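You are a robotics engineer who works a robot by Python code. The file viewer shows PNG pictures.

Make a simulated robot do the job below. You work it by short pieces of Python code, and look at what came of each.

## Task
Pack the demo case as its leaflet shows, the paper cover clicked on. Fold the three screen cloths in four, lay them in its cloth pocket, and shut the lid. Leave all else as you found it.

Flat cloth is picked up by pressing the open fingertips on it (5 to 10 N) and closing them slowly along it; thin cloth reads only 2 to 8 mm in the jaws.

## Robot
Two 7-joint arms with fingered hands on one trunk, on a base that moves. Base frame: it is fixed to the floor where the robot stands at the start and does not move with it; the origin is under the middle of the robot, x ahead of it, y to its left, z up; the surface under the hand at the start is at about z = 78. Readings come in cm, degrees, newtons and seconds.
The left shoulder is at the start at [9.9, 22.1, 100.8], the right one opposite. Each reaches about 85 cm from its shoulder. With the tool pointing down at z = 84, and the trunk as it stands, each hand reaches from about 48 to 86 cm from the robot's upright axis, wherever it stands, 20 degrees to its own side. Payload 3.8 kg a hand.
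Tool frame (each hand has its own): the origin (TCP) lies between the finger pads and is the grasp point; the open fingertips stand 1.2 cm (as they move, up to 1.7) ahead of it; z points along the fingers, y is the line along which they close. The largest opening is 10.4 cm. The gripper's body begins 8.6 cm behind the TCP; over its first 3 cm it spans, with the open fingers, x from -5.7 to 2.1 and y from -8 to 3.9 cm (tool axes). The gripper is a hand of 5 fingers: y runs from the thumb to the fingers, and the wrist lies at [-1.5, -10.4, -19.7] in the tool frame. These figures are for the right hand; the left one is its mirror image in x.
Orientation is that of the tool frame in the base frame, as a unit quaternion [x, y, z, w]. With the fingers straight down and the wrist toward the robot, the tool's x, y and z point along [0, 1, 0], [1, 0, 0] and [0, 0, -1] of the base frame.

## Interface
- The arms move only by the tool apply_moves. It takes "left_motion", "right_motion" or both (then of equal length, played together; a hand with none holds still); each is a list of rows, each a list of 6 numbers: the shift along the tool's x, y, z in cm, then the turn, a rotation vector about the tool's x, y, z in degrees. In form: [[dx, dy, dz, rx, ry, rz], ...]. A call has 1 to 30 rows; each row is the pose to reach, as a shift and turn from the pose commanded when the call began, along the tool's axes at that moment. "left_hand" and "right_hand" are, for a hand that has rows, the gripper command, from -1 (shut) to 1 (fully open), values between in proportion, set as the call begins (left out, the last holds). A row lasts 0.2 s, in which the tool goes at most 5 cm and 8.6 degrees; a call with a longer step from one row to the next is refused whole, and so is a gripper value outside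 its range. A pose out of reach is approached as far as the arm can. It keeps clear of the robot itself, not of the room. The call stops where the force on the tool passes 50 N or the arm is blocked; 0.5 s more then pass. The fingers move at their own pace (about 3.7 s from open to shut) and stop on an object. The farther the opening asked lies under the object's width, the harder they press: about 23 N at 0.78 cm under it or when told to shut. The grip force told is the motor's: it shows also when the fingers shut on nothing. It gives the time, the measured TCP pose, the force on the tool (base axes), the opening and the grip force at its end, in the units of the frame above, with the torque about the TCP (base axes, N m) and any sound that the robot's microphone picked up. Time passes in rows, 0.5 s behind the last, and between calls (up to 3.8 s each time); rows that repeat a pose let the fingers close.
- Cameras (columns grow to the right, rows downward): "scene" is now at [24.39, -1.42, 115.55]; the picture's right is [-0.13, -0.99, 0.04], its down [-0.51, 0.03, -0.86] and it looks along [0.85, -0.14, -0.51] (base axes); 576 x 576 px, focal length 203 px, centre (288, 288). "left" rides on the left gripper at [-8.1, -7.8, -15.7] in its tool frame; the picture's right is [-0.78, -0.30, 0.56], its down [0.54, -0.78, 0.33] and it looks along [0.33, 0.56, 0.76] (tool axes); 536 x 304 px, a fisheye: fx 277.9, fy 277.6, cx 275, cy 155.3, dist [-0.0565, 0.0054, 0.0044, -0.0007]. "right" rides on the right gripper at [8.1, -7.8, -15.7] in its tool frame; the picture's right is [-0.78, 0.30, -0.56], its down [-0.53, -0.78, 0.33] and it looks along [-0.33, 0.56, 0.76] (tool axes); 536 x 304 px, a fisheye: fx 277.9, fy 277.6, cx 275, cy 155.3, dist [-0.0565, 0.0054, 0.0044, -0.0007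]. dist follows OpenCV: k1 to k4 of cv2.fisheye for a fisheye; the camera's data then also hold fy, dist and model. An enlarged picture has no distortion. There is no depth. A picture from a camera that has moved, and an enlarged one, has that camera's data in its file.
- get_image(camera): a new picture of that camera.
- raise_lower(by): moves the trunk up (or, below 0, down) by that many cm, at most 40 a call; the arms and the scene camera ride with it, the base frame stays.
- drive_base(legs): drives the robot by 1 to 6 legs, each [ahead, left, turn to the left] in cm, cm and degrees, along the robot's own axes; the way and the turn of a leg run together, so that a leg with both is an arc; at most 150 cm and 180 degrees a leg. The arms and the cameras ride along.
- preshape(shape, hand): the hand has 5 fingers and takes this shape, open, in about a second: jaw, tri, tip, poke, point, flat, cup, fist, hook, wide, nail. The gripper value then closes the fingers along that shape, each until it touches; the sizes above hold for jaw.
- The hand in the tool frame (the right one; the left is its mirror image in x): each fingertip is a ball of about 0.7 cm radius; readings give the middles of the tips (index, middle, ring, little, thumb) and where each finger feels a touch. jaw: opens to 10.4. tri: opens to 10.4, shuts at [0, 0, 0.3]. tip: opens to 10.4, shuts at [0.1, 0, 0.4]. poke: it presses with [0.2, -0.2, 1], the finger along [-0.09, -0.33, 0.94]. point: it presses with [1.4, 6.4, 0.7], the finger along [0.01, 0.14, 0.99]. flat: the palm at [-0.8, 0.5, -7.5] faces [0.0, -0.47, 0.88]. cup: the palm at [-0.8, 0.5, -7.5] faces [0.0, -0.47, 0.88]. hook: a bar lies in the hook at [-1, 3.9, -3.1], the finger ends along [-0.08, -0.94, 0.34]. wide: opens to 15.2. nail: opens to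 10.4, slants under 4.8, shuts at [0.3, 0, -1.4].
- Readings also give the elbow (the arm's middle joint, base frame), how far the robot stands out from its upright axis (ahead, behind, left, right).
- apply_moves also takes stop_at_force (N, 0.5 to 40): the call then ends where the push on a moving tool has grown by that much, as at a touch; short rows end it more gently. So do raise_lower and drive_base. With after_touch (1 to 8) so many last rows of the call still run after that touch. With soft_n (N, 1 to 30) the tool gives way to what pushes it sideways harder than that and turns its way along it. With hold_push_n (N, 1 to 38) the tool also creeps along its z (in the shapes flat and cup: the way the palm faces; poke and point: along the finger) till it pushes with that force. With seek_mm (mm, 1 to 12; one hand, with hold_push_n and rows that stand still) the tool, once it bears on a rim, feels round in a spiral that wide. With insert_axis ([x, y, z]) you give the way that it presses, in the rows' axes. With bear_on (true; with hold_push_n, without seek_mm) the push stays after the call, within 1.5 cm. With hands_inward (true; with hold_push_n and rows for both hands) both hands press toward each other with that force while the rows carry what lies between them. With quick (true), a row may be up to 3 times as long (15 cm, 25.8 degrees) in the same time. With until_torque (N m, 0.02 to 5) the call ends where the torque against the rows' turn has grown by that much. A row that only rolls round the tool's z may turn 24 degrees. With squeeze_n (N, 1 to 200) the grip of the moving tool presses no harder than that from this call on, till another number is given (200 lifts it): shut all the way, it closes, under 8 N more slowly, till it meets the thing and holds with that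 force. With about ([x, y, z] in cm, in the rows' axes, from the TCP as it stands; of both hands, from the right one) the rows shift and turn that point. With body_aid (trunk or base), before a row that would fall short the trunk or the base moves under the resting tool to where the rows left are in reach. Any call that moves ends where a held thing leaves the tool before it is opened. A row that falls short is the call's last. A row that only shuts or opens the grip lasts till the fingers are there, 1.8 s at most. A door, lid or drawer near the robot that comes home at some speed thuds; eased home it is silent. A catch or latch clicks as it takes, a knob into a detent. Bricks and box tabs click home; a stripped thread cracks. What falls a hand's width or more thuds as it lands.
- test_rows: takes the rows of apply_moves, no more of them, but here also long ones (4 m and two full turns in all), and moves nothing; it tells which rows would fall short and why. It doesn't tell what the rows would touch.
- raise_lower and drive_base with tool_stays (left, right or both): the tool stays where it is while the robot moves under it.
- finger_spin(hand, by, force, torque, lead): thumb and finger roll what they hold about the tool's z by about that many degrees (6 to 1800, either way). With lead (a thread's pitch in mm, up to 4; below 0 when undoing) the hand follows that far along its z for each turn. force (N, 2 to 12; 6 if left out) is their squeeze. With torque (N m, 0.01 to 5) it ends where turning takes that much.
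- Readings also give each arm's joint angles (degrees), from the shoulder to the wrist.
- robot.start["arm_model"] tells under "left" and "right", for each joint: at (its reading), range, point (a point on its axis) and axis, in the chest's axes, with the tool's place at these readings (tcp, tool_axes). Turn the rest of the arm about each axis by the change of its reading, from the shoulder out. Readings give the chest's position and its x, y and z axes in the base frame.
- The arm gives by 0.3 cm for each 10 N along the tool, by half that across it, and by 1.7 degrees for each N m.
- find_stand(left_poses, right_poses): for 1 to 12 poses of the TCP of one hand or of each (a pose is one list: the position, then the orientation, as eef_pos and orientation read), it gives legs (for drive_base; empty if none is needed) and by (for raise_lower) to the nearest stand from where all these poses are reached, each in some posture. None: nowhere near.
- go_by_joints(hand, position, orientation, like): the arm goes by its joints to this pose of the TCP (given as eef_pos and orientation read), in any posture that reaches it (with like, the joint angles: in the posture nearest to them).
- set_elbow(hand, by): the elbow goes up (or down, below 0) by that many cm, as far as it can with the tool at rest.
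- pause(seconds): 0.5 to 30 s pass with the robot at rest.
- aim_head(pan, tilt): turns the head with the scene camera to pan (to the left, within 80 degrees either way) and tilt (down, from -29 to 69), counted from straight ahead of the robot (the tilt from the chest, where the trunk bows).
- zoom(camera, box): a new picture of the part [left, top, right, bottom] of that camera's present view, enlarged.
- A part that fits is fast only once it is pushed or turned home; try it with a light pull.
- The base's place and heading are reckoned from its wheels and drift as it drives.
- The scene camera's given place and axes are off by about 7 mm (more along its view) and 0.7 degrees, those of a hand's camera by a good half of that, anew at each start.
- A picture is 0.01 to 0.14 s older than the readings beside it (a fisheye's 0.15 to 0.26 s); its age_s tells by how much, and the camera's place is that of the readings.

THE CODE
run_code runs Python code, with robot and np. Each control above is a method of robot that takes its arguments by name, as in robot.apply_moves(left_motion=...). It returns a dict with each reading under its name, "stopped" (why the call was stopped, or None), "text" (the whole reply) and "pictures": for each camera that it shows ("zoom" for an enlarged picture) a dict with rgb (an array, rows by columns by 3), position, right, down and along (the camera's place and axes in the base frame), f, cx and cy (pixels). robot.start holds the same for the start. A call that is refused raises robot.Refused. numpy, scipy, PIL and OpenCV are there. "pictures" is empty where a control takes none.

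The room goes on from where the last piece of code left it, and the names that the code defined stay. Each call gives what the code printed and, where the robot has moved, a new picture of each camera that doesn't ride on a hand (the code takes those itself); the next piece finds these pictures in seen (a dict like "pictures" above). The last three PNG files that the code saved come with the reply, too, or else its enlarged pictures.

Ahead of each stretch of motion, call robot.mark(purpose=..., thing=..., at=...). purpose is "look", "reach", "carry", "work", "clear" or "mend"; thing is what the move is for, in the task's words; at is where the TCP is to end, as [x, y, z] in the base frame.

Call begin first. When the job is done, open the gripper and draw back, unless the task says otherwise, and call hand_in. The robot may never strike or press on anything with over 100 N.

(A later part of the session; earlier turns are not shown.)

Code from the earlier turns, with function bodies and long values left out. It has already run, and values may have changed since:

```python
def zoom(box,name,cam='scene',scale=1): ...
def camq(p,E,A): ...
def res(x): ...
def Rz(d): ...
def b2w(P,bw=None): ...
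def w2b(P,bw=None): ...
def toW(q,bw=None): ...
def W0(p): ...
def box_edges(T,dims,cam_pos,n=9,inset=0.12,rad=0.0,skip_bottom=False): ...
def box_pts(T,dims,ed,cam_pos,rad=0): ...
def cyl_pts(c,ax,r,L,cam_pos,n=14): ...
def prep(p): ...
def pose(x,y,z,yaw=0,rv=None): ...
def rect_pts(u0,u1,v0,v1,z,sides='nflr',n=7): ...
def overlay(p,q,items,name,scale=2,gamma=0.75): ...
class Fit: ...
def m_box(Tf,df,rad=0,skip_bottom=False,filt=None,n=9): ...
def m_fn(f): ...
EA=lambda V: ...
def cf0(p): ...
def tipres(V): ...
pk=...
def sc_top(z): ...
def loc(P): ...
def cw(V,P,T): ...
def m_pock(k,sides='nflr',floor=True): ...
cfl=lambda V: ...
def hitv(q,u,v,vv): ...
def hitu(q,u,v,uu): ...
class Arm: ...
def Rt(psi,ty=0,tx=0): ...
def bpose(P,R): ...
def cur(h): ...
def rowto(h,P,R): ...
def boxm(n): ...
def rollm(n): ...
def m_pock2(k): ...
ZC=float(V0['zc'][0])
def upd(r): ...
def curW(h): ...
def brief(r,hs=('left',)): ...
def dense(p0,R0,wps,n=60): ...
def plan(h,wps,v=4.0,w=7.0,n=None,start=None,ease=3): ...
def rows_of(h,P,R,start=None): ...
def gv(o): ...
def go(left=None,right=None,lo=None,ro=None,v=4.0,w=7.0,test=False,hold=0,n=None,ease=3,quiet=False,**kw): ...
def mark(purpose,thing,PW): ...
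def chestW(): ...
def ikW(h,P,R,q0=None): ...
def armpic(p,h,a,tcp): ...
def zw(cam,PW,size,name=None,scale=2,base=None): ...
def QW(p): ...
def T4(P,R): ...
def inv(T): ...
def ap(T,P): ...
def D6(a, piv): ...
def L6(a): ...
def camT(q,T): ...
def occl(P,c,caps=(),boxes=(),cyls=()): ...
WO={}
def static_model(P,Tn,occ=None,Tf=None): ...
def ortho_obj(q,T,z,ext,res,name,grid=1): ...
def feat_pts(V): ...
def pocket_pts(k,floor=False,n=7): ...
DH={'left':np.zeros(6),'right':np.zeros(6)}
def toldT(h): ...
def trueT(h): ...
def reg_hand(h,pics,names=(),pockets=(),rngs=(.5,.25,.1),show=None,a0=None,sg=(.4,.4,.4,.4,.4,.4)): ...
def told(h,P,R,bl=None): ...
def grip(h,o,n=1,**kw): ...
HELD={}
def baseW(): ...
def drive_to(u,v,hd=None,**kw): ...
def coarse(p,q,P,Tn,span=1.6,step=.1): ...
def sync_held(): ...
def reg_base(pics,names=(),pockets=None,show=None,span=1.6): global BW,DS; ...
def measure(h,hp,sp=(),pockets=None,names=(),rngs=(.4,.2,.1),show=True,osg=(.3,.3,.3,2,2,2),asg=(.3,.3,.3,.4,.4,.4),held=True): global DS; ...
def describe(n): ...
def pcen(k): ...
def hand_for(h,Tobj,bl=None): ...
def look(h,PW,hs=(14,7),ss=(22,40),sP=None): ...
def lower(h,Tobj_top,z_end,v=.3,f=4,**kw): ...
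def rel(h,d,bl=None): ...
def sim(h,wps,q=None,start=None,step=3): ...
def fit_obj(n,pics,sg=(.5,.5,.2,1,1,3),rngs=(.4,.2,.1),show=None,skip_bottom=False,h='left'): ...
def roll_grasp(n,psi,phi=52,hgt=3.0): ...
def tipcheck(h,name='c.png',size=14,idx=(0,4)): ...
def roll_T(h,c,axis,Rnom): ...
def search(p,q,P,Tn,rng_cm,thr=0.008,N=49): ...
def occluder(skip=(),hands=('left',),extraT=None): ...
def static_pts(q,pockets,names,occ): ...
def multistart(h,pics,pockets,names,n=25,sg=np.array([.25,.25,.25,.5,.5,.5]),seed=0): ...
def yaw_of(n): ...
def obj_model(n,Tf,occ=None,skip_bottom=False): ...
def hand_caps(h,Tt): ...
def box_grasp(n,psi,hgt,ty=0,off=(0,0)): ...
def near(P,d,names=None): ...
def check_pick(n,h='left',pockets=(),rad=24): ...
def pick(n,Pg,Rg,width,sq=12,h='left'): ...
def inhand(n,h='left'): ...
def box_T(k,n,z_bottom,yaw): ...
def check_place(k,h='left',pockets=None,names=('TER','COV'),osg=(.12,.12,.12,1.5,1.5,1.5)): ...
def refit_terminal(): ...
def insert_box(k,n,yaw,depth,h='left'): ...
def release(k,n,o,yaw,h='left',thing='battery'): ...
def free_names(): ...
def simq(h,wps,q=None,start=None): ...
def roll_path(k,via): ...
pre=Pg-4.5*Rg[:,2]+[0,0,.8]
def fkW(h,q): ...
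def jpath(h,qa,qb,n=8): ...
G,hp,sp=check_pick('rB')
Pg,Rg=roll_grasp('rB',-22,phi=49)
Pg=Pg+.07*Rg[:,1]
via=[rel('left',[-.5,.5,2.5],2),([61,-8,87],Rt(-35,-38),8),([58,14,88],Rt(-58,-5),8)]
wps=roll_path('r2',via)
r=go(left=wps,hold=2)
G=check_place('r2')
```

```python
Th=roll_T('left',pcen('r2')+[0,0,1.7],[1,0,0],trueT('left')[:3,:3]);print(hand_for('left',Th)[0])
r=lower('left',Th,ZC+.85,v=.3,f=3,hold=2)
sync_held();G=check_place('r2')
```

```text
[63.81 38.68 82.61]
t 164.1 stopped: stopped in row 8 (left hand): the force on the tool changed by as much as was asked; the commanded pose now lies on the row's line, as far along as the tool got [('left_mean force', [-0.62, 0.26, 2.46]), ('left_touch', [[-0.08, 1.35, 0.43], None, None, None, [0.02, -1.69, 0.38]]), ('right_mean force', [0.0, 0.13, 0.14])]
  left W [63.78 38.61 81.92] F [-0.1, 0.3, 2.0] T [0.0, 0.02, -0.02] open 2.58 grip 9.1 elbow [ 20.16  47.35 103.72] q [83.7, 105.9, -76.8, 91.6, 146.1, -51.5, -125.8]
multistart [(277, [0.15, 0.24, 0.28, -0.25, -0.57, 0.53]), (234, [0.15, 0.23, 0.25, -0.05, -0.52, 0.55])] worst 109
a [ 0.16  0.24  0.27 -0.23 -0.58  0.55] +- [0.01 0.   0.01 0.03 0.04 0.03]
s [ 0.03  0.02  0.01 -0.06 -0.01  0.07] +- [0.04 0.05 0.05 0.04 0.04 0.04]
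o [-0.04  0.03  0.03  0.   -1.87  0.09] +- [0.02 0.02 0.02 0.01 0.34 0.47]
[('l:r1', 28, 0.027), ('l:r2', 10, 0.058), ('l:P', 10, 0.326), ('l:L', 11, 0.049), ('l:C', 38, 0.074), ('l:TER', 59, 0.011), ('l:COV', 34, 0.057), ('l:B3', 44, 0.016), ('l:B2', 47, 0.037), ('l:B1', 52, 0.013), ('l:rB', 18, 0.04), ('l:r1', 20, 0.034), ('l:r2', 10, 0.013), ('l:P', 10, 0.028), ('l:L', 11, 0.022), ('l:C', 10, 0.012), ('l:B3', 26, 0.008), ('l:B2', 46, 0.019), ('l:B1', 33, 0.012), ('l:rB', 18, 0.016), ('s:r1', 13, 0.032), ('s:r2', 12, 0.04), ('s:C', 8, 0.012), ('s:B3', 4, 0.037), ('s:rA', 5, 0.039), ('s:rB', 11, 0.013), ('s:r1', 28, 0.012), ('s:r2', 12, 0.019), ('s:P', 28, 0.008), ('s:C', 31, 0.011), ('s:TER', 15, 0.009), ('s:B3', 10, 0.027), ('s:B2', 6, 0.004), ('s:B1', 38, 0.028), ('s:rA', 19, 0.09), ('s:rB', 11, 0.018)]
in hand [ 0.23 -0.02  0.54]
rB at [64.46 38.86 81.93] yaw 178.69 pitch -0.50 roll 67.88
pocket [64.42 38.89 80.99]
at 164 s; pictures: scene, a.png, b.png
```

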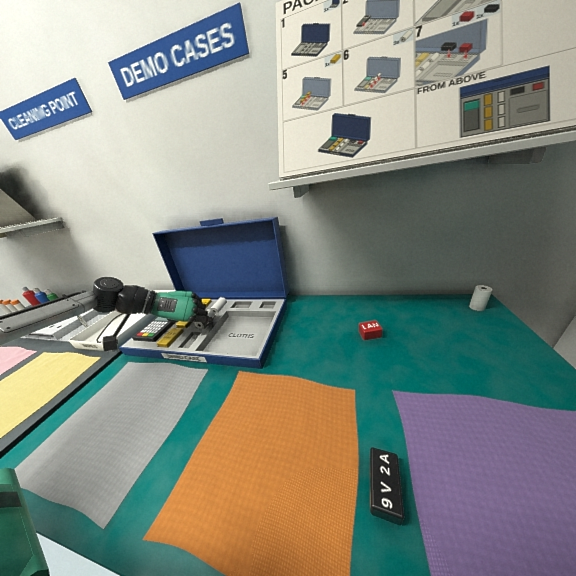

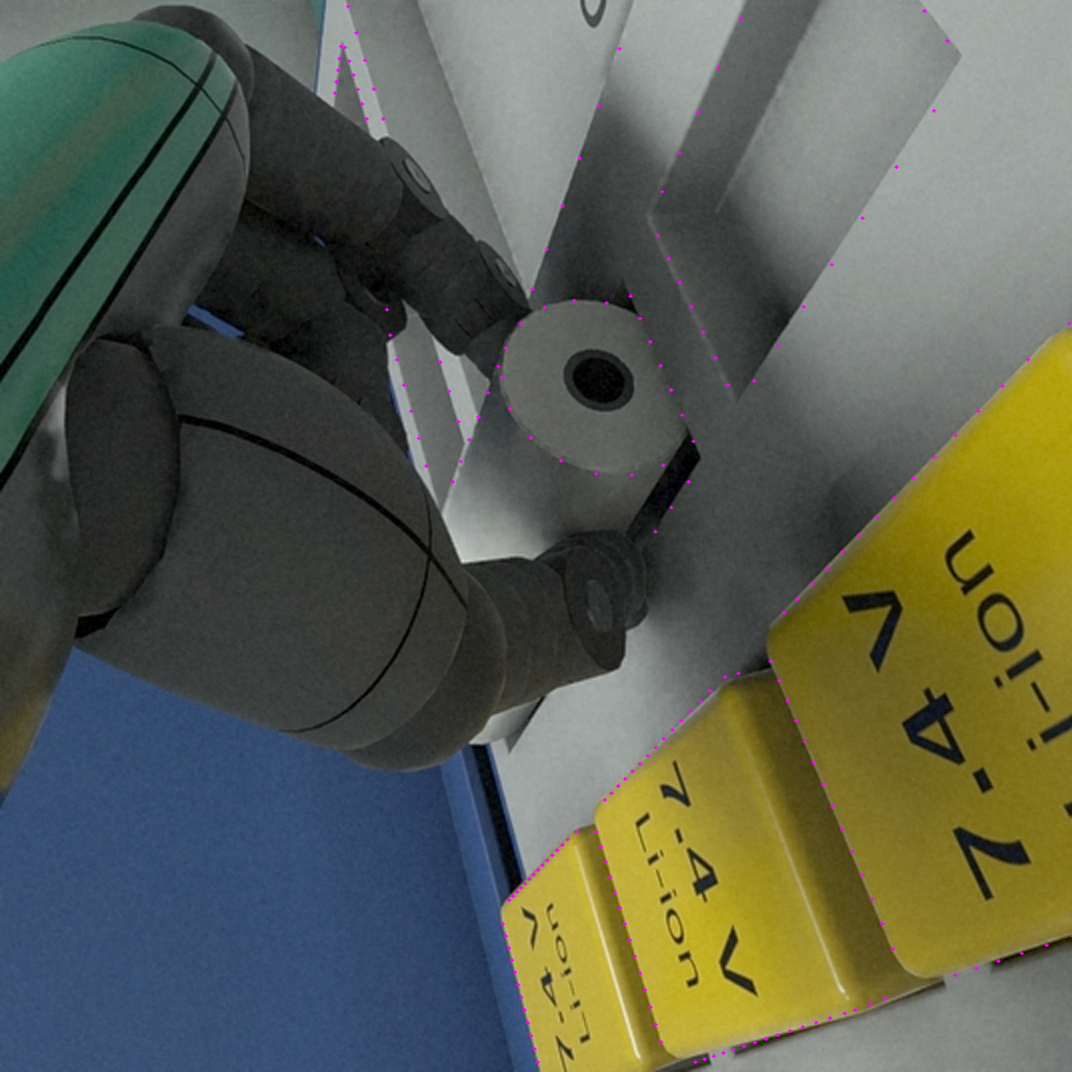

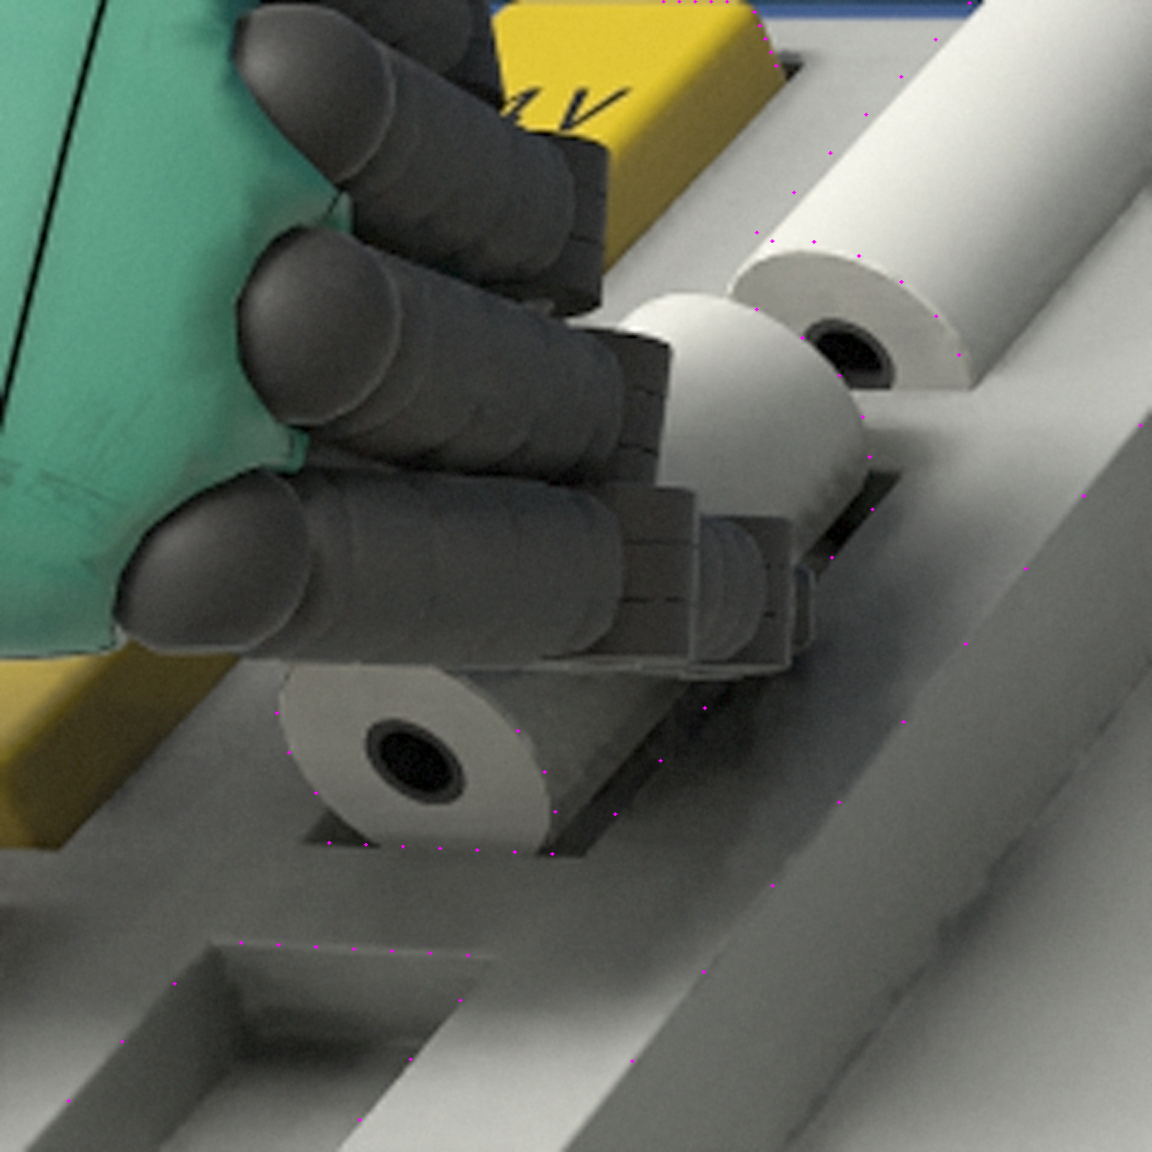

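```python
release('r2','rB',4.3,0,thing='paper roll')
for psi in(-20,-10,0,5):
    Pg,Rg=roll_grasp('rC',psi,phi=49);pre=Pg-4.5*Rg[:,2]+[0,0,.8]
    wps=[rel('left',[-.5,0,5],3),([59,20,89],Rt(-62,0),8),([62,-6,87.5],Rt(-25,-38),8),told('left',pre,Rg)]
    print(psi);go(left=wps+[told('left',Pg,Rg)],test=True)
    q,e,Pj=ikW('left',*told('left',Pg,Rg),[85,10,-50,50,80,-40,30]);print(q.round(0),round(e,2),Pj[3].round(0),Pj[5].round(0))
```

```text
t 165.6 stopped: None [('left_mean force', [-0.18, 0.34, 1.21]), ('left_touch', [None, None, None, None, [-0.25, -3.42, 1.22]]), ('right_mean force', [0.01, 0.13, 0.1])]
  left W [63.8  38.61 81.9 ] F [-0.1, 0.4, 0.9] T [-0.02, 0.01, -0.02] open 4.42 grip 0.0 elbow [ 20.16  47.35 103.72] q [83.8, 105.8, -76.8, 91.6, 146.2, -51.6, -125.8]
  tips [[0.03, 2.84, 0.37], [0.79, -0.33, -4.85], [2.51, -0.74, -5.55], [3.59, -0.78, -6.33], [0.08, -3.05, 0.26]]
-20
26 rows: left hand would fall short: row 24, 25, 26 (row 24: the arm is stretched; short by 3.2 cm and 1.0 degrees; the last pose is in reach with the trunk moved by -10.0 cm; with body_aid the robot looks for a place from which the rows are in reach)
left 
[ 93.  -7. -54.  20.  86. -37.  18.] 3.67 [42.  5. 95.] [ 69. -14.  92.]
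-10
26 rows: left hand would fall short: row 25, 26 (row 25: the arm is stretched; short by 1.4 cm and 0.0 degrees; the last pose is in reach with the trunk moved by -5.0 cm; with body_aid the robot looks for a place from which the rows are in reach)
left 
[ 96. -10. -61.  16.  83. -32.  32.] 1.15 [41.  4. 96.] [ 68. -15.  93.]
0
26 rows: every row is in reach
left 
[ 95.  -7. -67.  26.  61. -30.  63.] 0.02 [42.  5. 95.] [ 67. -17.  93.]
5
26 rows: every row is in reach
left 
[ 94.  -5. -68.  32.  48. -33.  80.] 0.0 [42.  6. 95.] [ 65. -18.  93.]
at 166 s; pictures: scene
```

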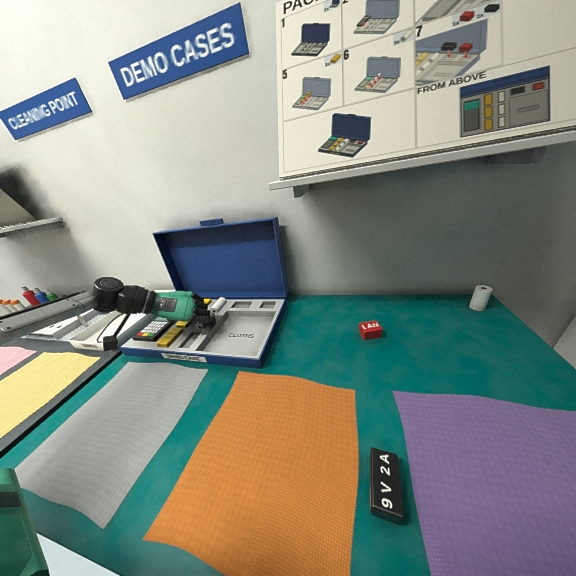

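```python
Pg,Rg=roll_grasp('rC',5,phi=49);pre=Pg-4.5*Rg[:,2]+[0,0,.8]
wps=[rel('left',[-.5,0,5],3),([59,20,89],Rt(-62,0),8),([62,-6,87.5],Rt(-25,-38),8),told('left',pre,Rg)]
mark('reach','paper roll',Pg)
r=go(left=wps,lo=5.4,hold=2)
G,hp,sp=check_pick('rC');G.show(hp[0],'a.png');G.show(sp[0],'b.png');describe('rC')
```

```text
t 171.0 stopped: None [('left_mean force', [-0.26, 0.1, 0.49]), ('right_mean force', [-0.12, 0.31, -0.05])]
  left W [ 76.31 -29.53  84.79] F [-0.5, 0.2, 0.5] T [0.02, 0.02, 0.04] open 5.42 grip 0.1 elbow [43.89 10.54 93.49] q [90.7, 4.9, -61.0, 50.6, 41.6, -43.0, 82.8]
multistart [(60, [-0.01, 0.01, 0.35, 0.11, -0.17, -0.0]), (60, [-0.01, 0.01, 0.35, 0.11, -0.17, -0.0])] worst 60
a [-0.03  0.03  0.4   0.1  -0.23 -0.  ] +- [0.04 0.04 0.07 0.24 0.27 0.4 ]
s [-0.01 -0.   -0.03 -0.05  0.03  0.03] +- [0.07 0.07 0.07 0.07 0.06 0.06]
[('l:rC', 34, 0.011), ('l:rC', 34, 0.005), ('s:rC', 28, 0.006)]
rC at [ 76.89 -32.96  80.87] yaw 0.00 pitch 90.00 roll 0.00
at 171 s; pictures: scene, a.png, b.png
```

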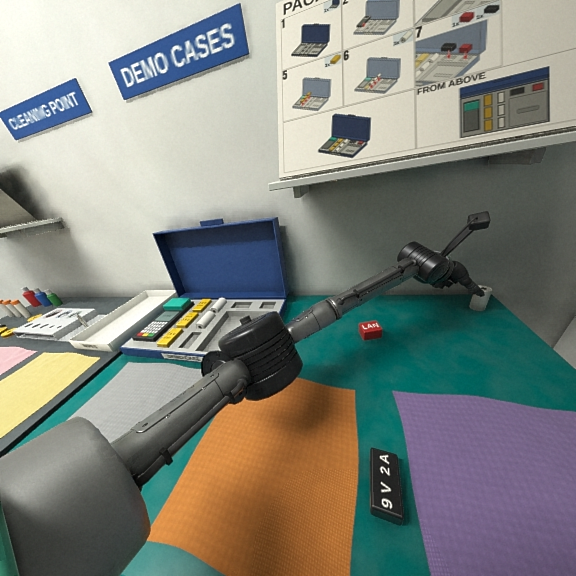

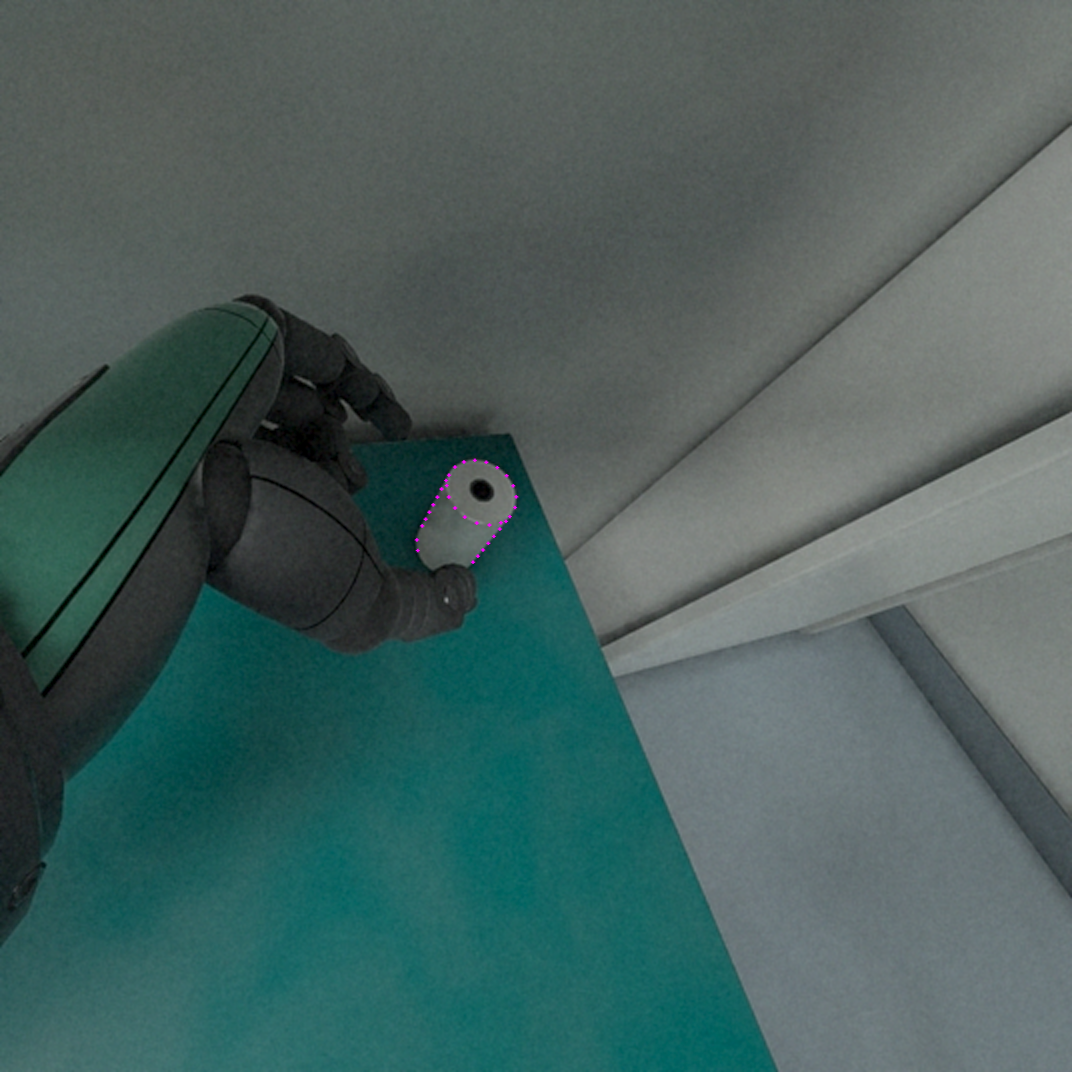

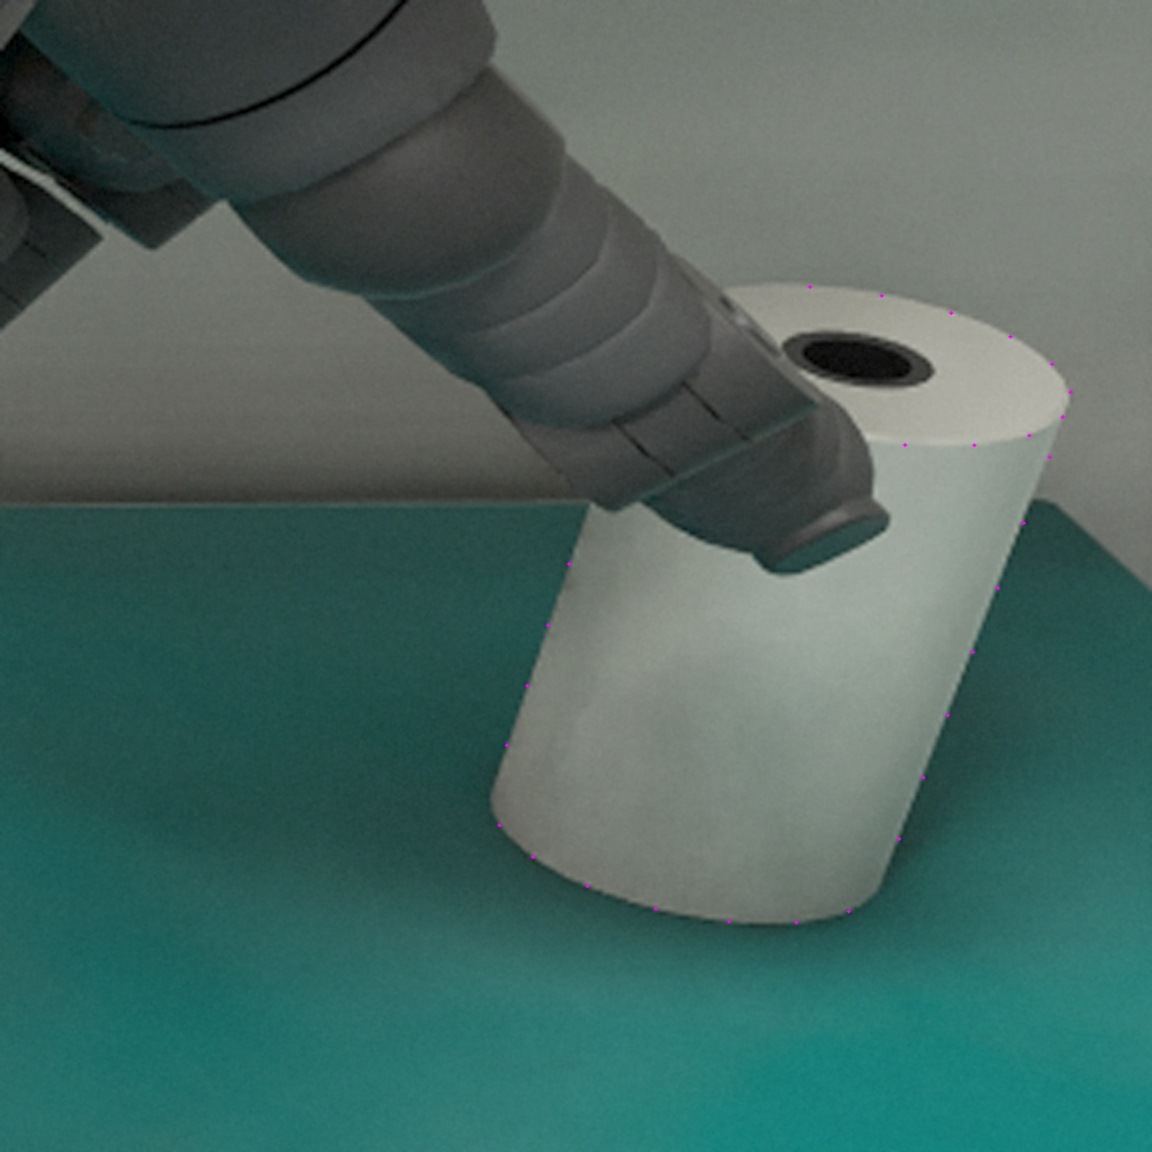

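```python
Pg,Rg=roll_grasp('rC',5,phi=49);Pg=Pg-.02*Rg[:,1]
r=go(left=[told('left',Pg,Rg)],v=1.2,stop_at_force=4)
assert not r['stopped']
r=grip('left',2.0,squeeze_n=9)
HELD['left']=('rC',inv(trueT('left'))@WO['rC']['T']);G=inhand('rC')
via=[rel('left',[-.7,.7,2.5],2),([61,-8,87],Rt(-28,-38),8),([56,14,88],Rt(-58,-5),8)]
wps=roll_path('r1',via);go(left=wps,test=True);q=sim('left',wps)
```

```text
t 173.7 stopped: None []
  left W [ 76.89 -32.65  80.92] F [-0.3, 0.0, 0.6] T [0.04, 0.03, 0.04] open 5.42 grip 0.0 elbow [42.35  5.96 94.41] q [93.0, -4.2, -68.1, 33.5, 45.7, -32.5, 82.6]
t 175.2 stopped: None [('left_mean force', [-0.41, 0.0, 0.62]), ('left_touch', [[-0.21, 1.47, 0.38], None, None, None, [0.02, -1.59, 0.31]]), ('right_mean force', [-0.16, 0.1, -0.05])]
  left W [ 76.92 -32.65  80.91] F [-0.3, -0.1, 0.6] T [0.04, 0.02, 0.06] open 2.52 grip 9.1 elbow [42.35  5.96 94.41] q [93.0, -4.2, -68.1, 33.6, 45.7, -32.6, 82.6]
  tips [[0.06, 1.82, 0.39], [0.77, -0.19, -5.19], [2.51, -0.75, -6.0], [3.63, -0.72, -6.58], [0.02, -2.12, 0.3]]
a [-0.02  0.04  0.4   0.1  -0.23 -0.  ] +- [0.05 0.05 0.05 0.05 0.05 0.05]
s [-0.04 -0.04 -0.04 -0.06  0.06 -0.03] +- [0.07 0.07 0.07 0.07 0.06 0.06]
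o [-0.03 -0.07 -0.01 -0.    0.16  0.15] +- [0.04 0.03 0.04 0.01 0.5  0.42]
[('l:rC', 28, 0.007), ('s:rC', 22, 0.006)]
in hand [ 0.09 -0.02  0.61]
rC at [ 76.91 -33.01  80.85] yaw 43.30 pitch 89.79 roll -0.15
25 rows: every row is in reach
left 
   [ 73.3 -27.4  84.1] [ 87.  13. -62.  64.  45. -45.  80.] err 0.0 elbow [44. 15. 92.] wrist [ 63. -12.  96.]
   [ 67.  -17.5  85.6] [ 82.  35. -57.  90.  62. -52.  63.] err 0.0 elbow [43. 26. 91.] wrist [60. -1. 99.]
   [61.4 -7.3 86.9] [ 78.  53. -51. 105.  82. -57.  41.] err 0.0 elbow [40. 35. 93.] wrist [ 58.   9. 102.]
   [58.4  3.4 87.5] [ 75.  69. -45. 112.  95. -64.  16.] err 0.0 elbow [35. 41. 96.] wrist [ 56.  17. 105.]
   [56.4 13.4 87.8] [ 68.  87. -38. 117. 106. -64. -12.] err 0.0 elbow [ 28.  45. 101.] wrist [ 53.  24. 107.]
   [55.5 22.2 87.4] [ 91. 105. -66. 121. 116. -56. -45.] err 0.01 elbow [ 20.  47. 104.] wrist [ 49.  32. 106.]
   [55.  30.5 86.7] [113. 118. -87. 120. 120. -57. -81.] err 0.01 elbow [ 13.  48. 100.] wrist [ 45.  41. 104.]
   [56.  38.1 84. ] [ 123.  122.  -99.  109.  125.  -61. -111.] err 0.02 elbow [12. 47. 97.] wrist [ 44.  49. 100.]
   [56.6 38.8 83.1] [ 123.  121. -101.  106.  126.  -61. -113.] err 0.02 elbow [12. 47. 97.] wrist [45. 49. 99.]
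at 175 s; pictures: scene, 527_zoom.png, 528_zoom.png
```

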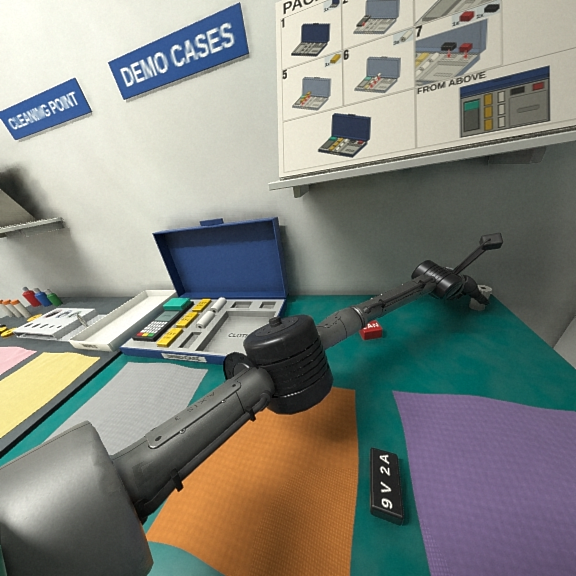

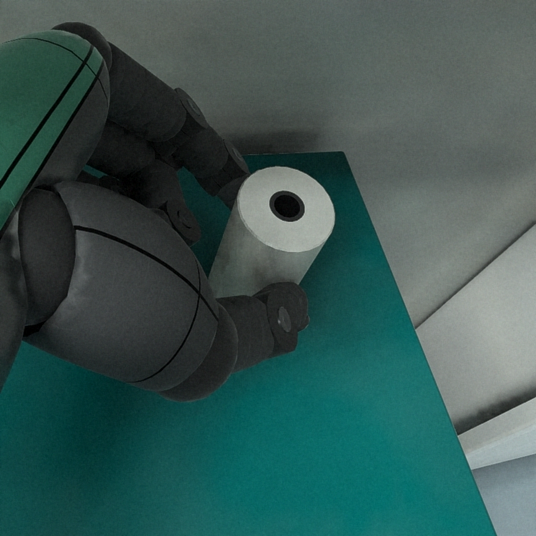

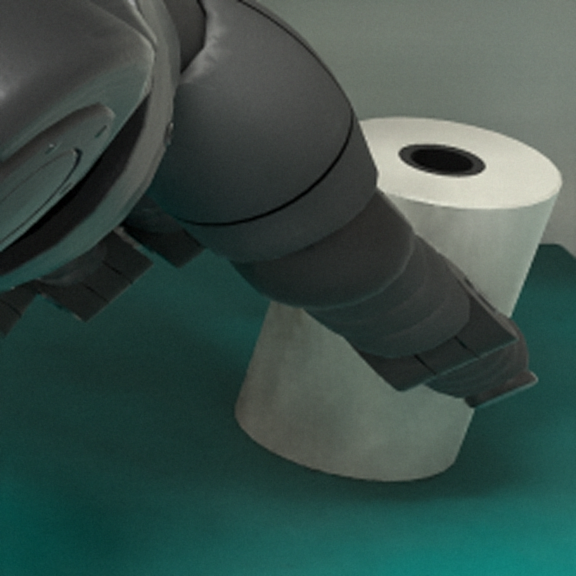

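```python
DH['left'][:]=[0.15,0.22,0.33,-0.27,-0.58,0.5]
wps=roll_path('r1',via)
mark('carry','paper roll',wps[-1][0]-[0,0,1.2])
r=go(left=wps,hold=2)
sync_held();G=check_place('r1')
```

```text
t 180.8 stopped: None [('left_mean force', [-0.02, 0.56, -0.42]), ('left_touch', [[-0.12, 1.41, 0.43], None, None, None, [-0.12, -1.61, 0.28]]), ('right_mean force', [-0.04, 0.38, -0.12])]
  left W [56.42 38.63 83.1 ] F [-0.1, 0.2, -0.3] T [-0.02, 0.01, 0.01] open 2.36 grip 8.8 elbow [ 12.16  47.32 101.2 ] q [106.0, 120.4, -91.4, 106.7, 135.5, -55.5, -119.1]
multistart [(212, [0.15, 0.18, 0.3, -0.21, -0.46, 0.47]), (180, [0.18, 0.15, 0.26, 0.08, -0.21, 0.5])] worst 92
a [ 0.11  0.19  0.34 -0.36 -0.48  0.47] +- [0.02 0.01 0.01 0.03 0.04 0.04]
s [-0.01  0.07  0.06 -0.09  0.    0.  ] +- [0.03 0.04 0.05 0.04 0.04 0.03]
o [ 0.07 -0.04 -0.   -0.   -0.22  0.  ] +- [0.02 0.01 0.02 0.01 0.31 0.35]
[('l:r1', 15, 0.026), ('l:P', 11, 0.429), ('l:L', 4, 0.558), ('l:C', 30, 0.329), ('l:TER', 99, 0.029), ('l:COV', 49, 0.056), ('l:B3', 44, 0.029), ('l:B2', 46, 0.048), ('l:B1', 52, 0.025), ('l:rC', 28, 0.03), ('l:r1', 15, 0.023), ('l:P', 11, 0.03), ('l:L', 4, 0.085), ('l:C', 13, 0.035), ('l:B3', 23, 0.017), ('l:B2', 27, 0.022), ('l:B1', 52, 0.018), ('l:rC', 27, 0.019), ('s:r1', 17, 0.007), ('s:C', 7, 0.008), ('s:rB', 10, 0.052), ('s:rC', 21, 0.008), ('s:r1', 18, 0.009), ('s:P', 16, 0.007), ('s:C', 26, 0.015), ('s:TER', 11, 0.072), ('s:COV', 34, 0.028), ('s:B3', 37, 0.04), ('s:B2', 19, 0.037), ('s:B1', 6, 0.031), ('s:rA', 20, 0.098), ('s:rB', 20, 0.052), ('s:rC', 21, 0.007)]
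in hand [ 0.01 -0.02  0.6 ]
rC at [56.93 38.84 82.99] yaw 179.55 pitch 0.27 roll 84.96
pocket [57.05 38.87 80.99]
at 181 s; pictures: scene, a.png, b.png
```

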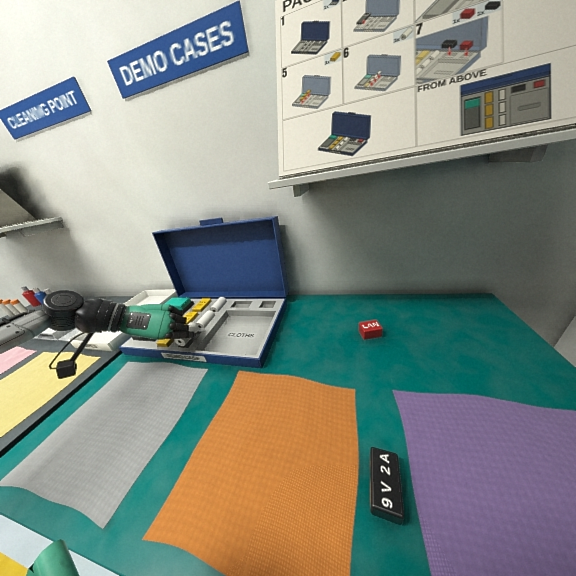

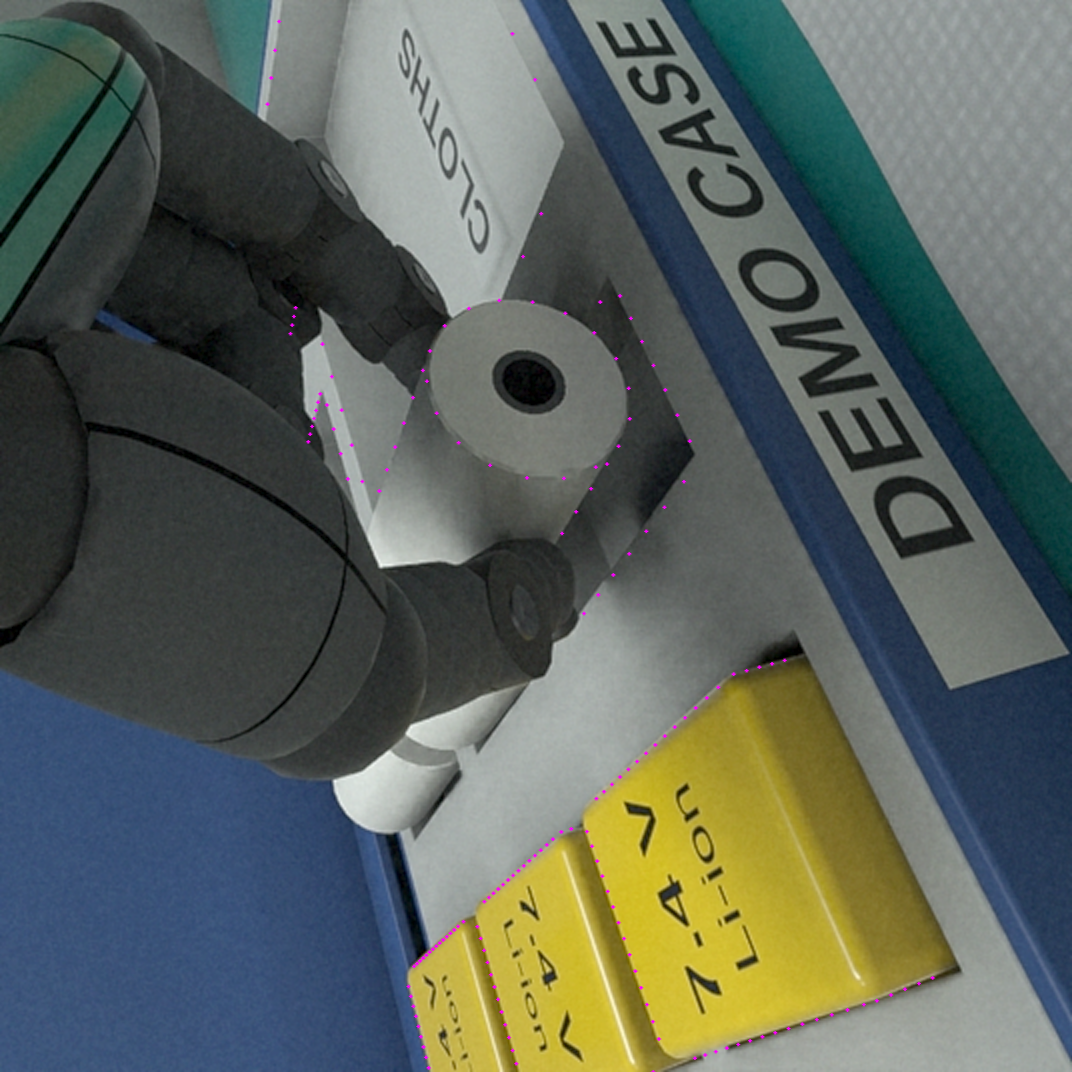

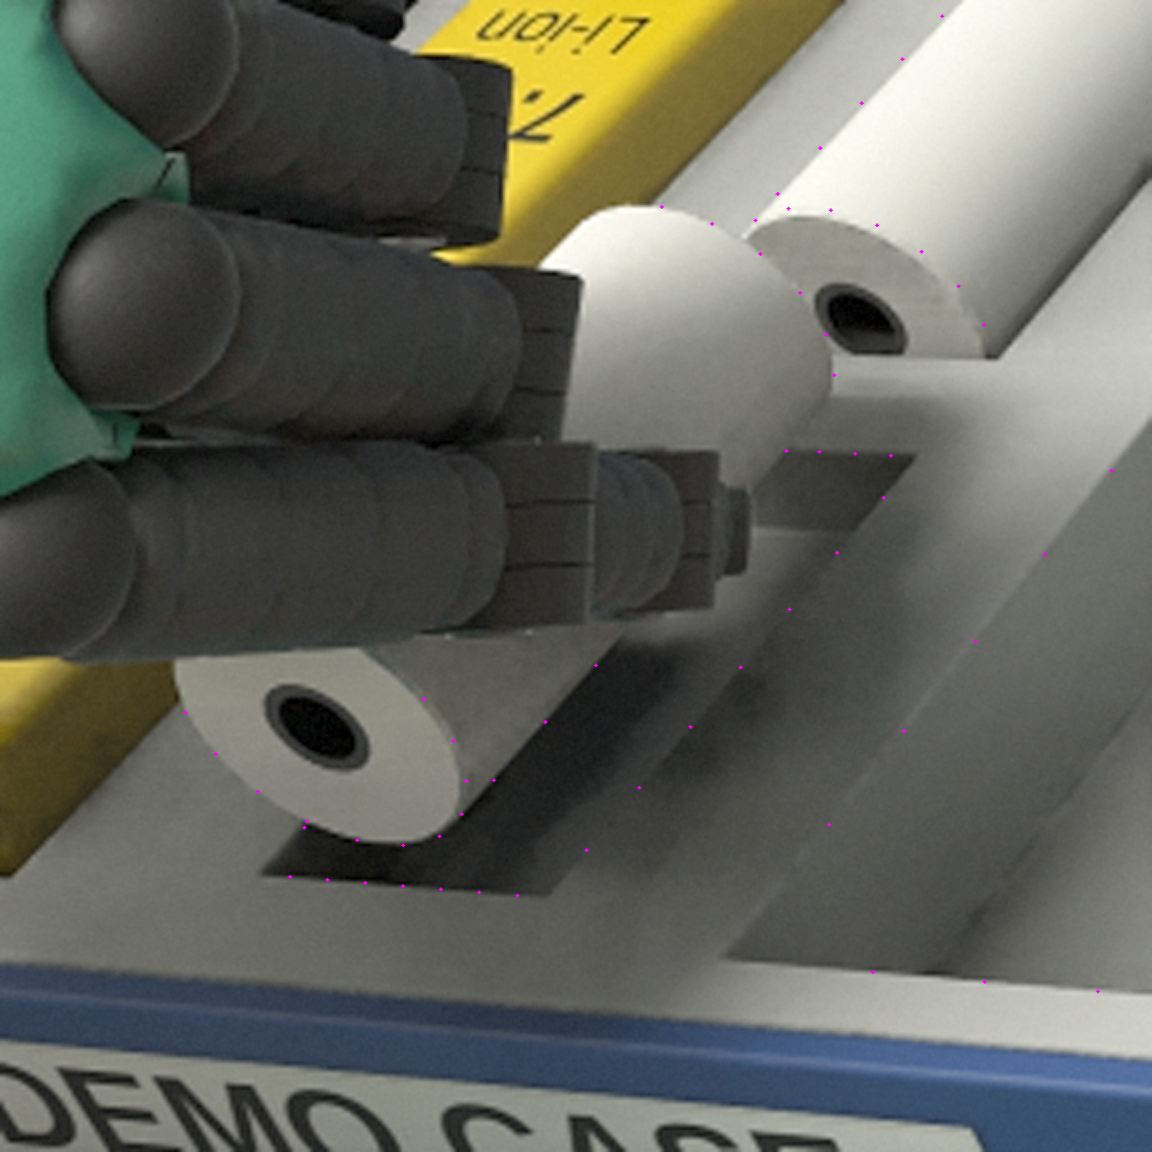

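```python
Th=roll_T('left',pcen('r1')+[0,0.03,1.7],[1,0,0],trueT('left')[:3,:3]);print(hand_for('left',Th)[0])
r=lower('left',Th,ZC+.9,v=.3,f=3,hold=2)
sync_held();G=check_place('r1')
```

```text
[56.54 38.69 82.8 ]
t 182.4 stopped: None [('left_mean force', [-0.27, 0.35, 0.16]), ('left_touch', [[-0.14, 1.39, 0.38], None, None, None, [-0.13, -1.61, 0.35]]), ('right_mean force', [-0.05, 0.37, -0.11])]
  left W [56.54 38.66 82.06] F [-0.2, 0.5, 0.3] T [-0.02, -0.01, -0.02] open 2.36 grip 8.8 elbow [ 12.06  47.36 100.99] q [106.5, 120.5, -93.6, 106.7, 136.1, -53.5, -120.7]
multistart [(210, [0.11, 0.19, 0.31, -0.3, -0.29, 0.57]), (189, [0.14, 0.18, 0.25, -0.02, -0.32, 0.59])] worst 68
a [ 0.16  0.19  0.3  -0.33 -0.39  0.61] +- [0.03 0.01 0.01 0.03 0.05 0.04]
s [ 0.    0.11  0.09 -0.14  0.01 -0.01] +- [0.04 0.04 0.05 0.03 0.04 0.03]
o [-0.    0.    0.02  0.   -0.13 -0.41] +- [0.02 0.02 0.02 0.01 0.4  0.45]
[('l:r1', 10, 0.076), ('l:P', 5, 0.256), ('l:C', 31, 0.3), ('l:TER', 86, 0.025), ('l:COV', 49, 0.045), ('l:B3', 43, 0.029), ('l:B2', 44, 0.057), ('l:B1', 52, 0.015), ('l:rC', 18, 0.043), ('l:r1', 9, 0.053), ('l:P', 4, 0.055), ('l:C', 13, 0.043), ('l:B3', 23, 0.02), ('l:B2', 27, 0.019), ('l:B1', 50, 0.021), ('l:rC', 17, 0.022), ('s:r1', 13, 0.009), ('s:C', 8, 0.012), ('s:rB', 13, 0.053), ('s:rC', 10, 0.011), ('s:r1', 13, 0.01), ('s:P', 16, 0.012), ('s:C', 26, 0.022), ('s:TER', 9, 0.073), ('s:COV', 44, 0.023), ('s:B3', 37, 0.041), ('s:B2', 20, 0.038), ('s:B1', 3, 0.035), ('s:rA', 20, 0.101), ('s:rB', 21, 0.052), ('s:rC', 10, 0.019)]
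in hand [ 0.01 -0.04  0.6 ]
rC at [57.1  38.88 81.92] yaw -179.85 pitch -0.64 roll 85.33
pocket [57.05 38.87 80.99]
at 182 s; pictures: scene, a.png, b.png
```

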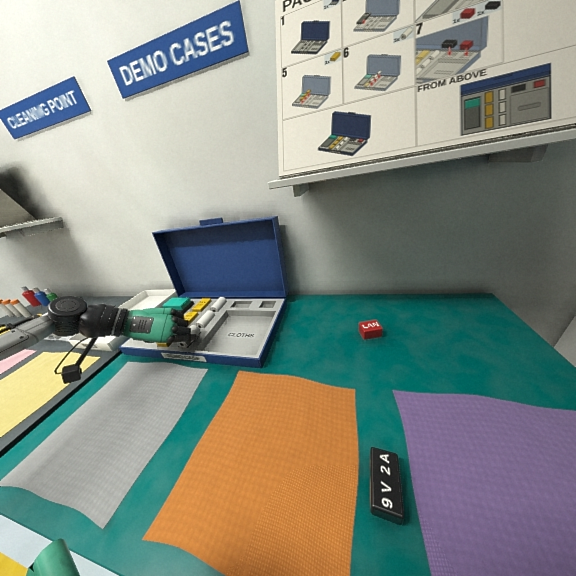

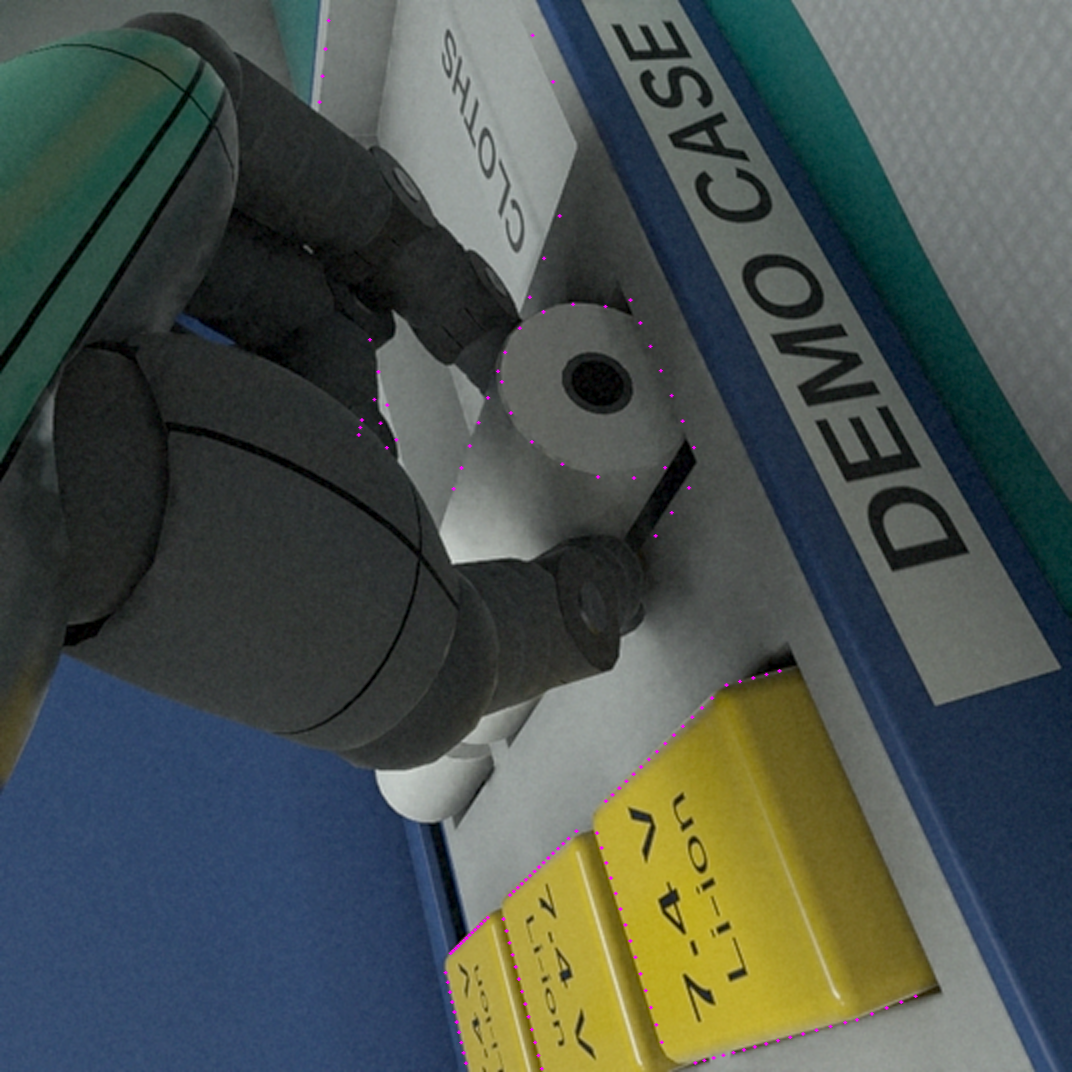

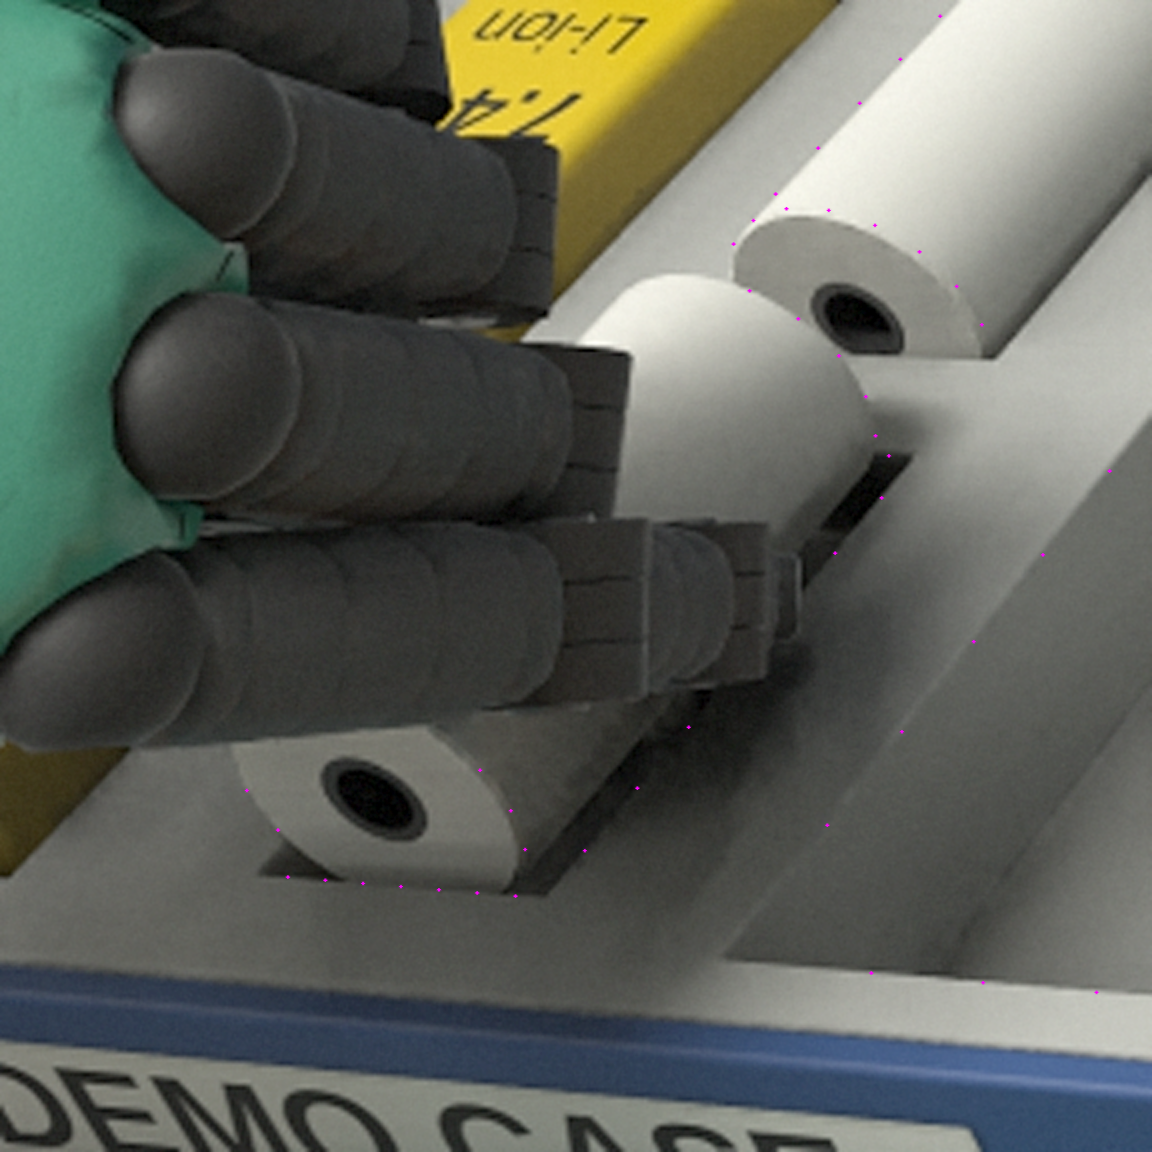

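```python
release('r1','rC',4.3,0,thing='paper roll')
z=zoom([405,0,565,160],'a.png','scene',2) if False else None
zoom([405,0,565,160],'a.png')
describe('PSU');describe('LAN');print(WO['PSU']['d'],WO['LAN']['d'],pk['P'],pk['L'])
```

```text
t 184.1 stopped: None [('left_mean force', [-0.22, 0.27, 0.12]), ('right_mean force', [-0.04, 0.39, -0.12])]
  left W [56.53 38.65 82.05] F [-0.2, 0.2, 0.1] T [-0.02, -0.01, 0.0] open 4.22 grip 0.1 elbow [ 12.06  47.36 100.99] q [106.4, 120.5, -93.6, 106.7, 136.1, -53.6, -120.7]
  tips [[0.03, 2.87, 0.38], [0.89, -0.42, -4.75], [2.5, -0.72, -5.54], [3.59, -0.75, -6.21], [0.01, -3.03, 0.24]]
PSU at [36.95 -5.51 79.44] yaw -4.85 pitch -0.00 roll 0.00
LAN at [65.22 -6.47 79.45] yaw -72.32 pitch -0.00 roll 0.00
[6.21 3.42 2.74] [4.41 3.41 2.77] [71.25, 74.9, 27.8, 34.2, 1.5] [71.25, 74.9, 19.7, 24.3, 1.5]
at 184 s; pictures: scene, a.png
```

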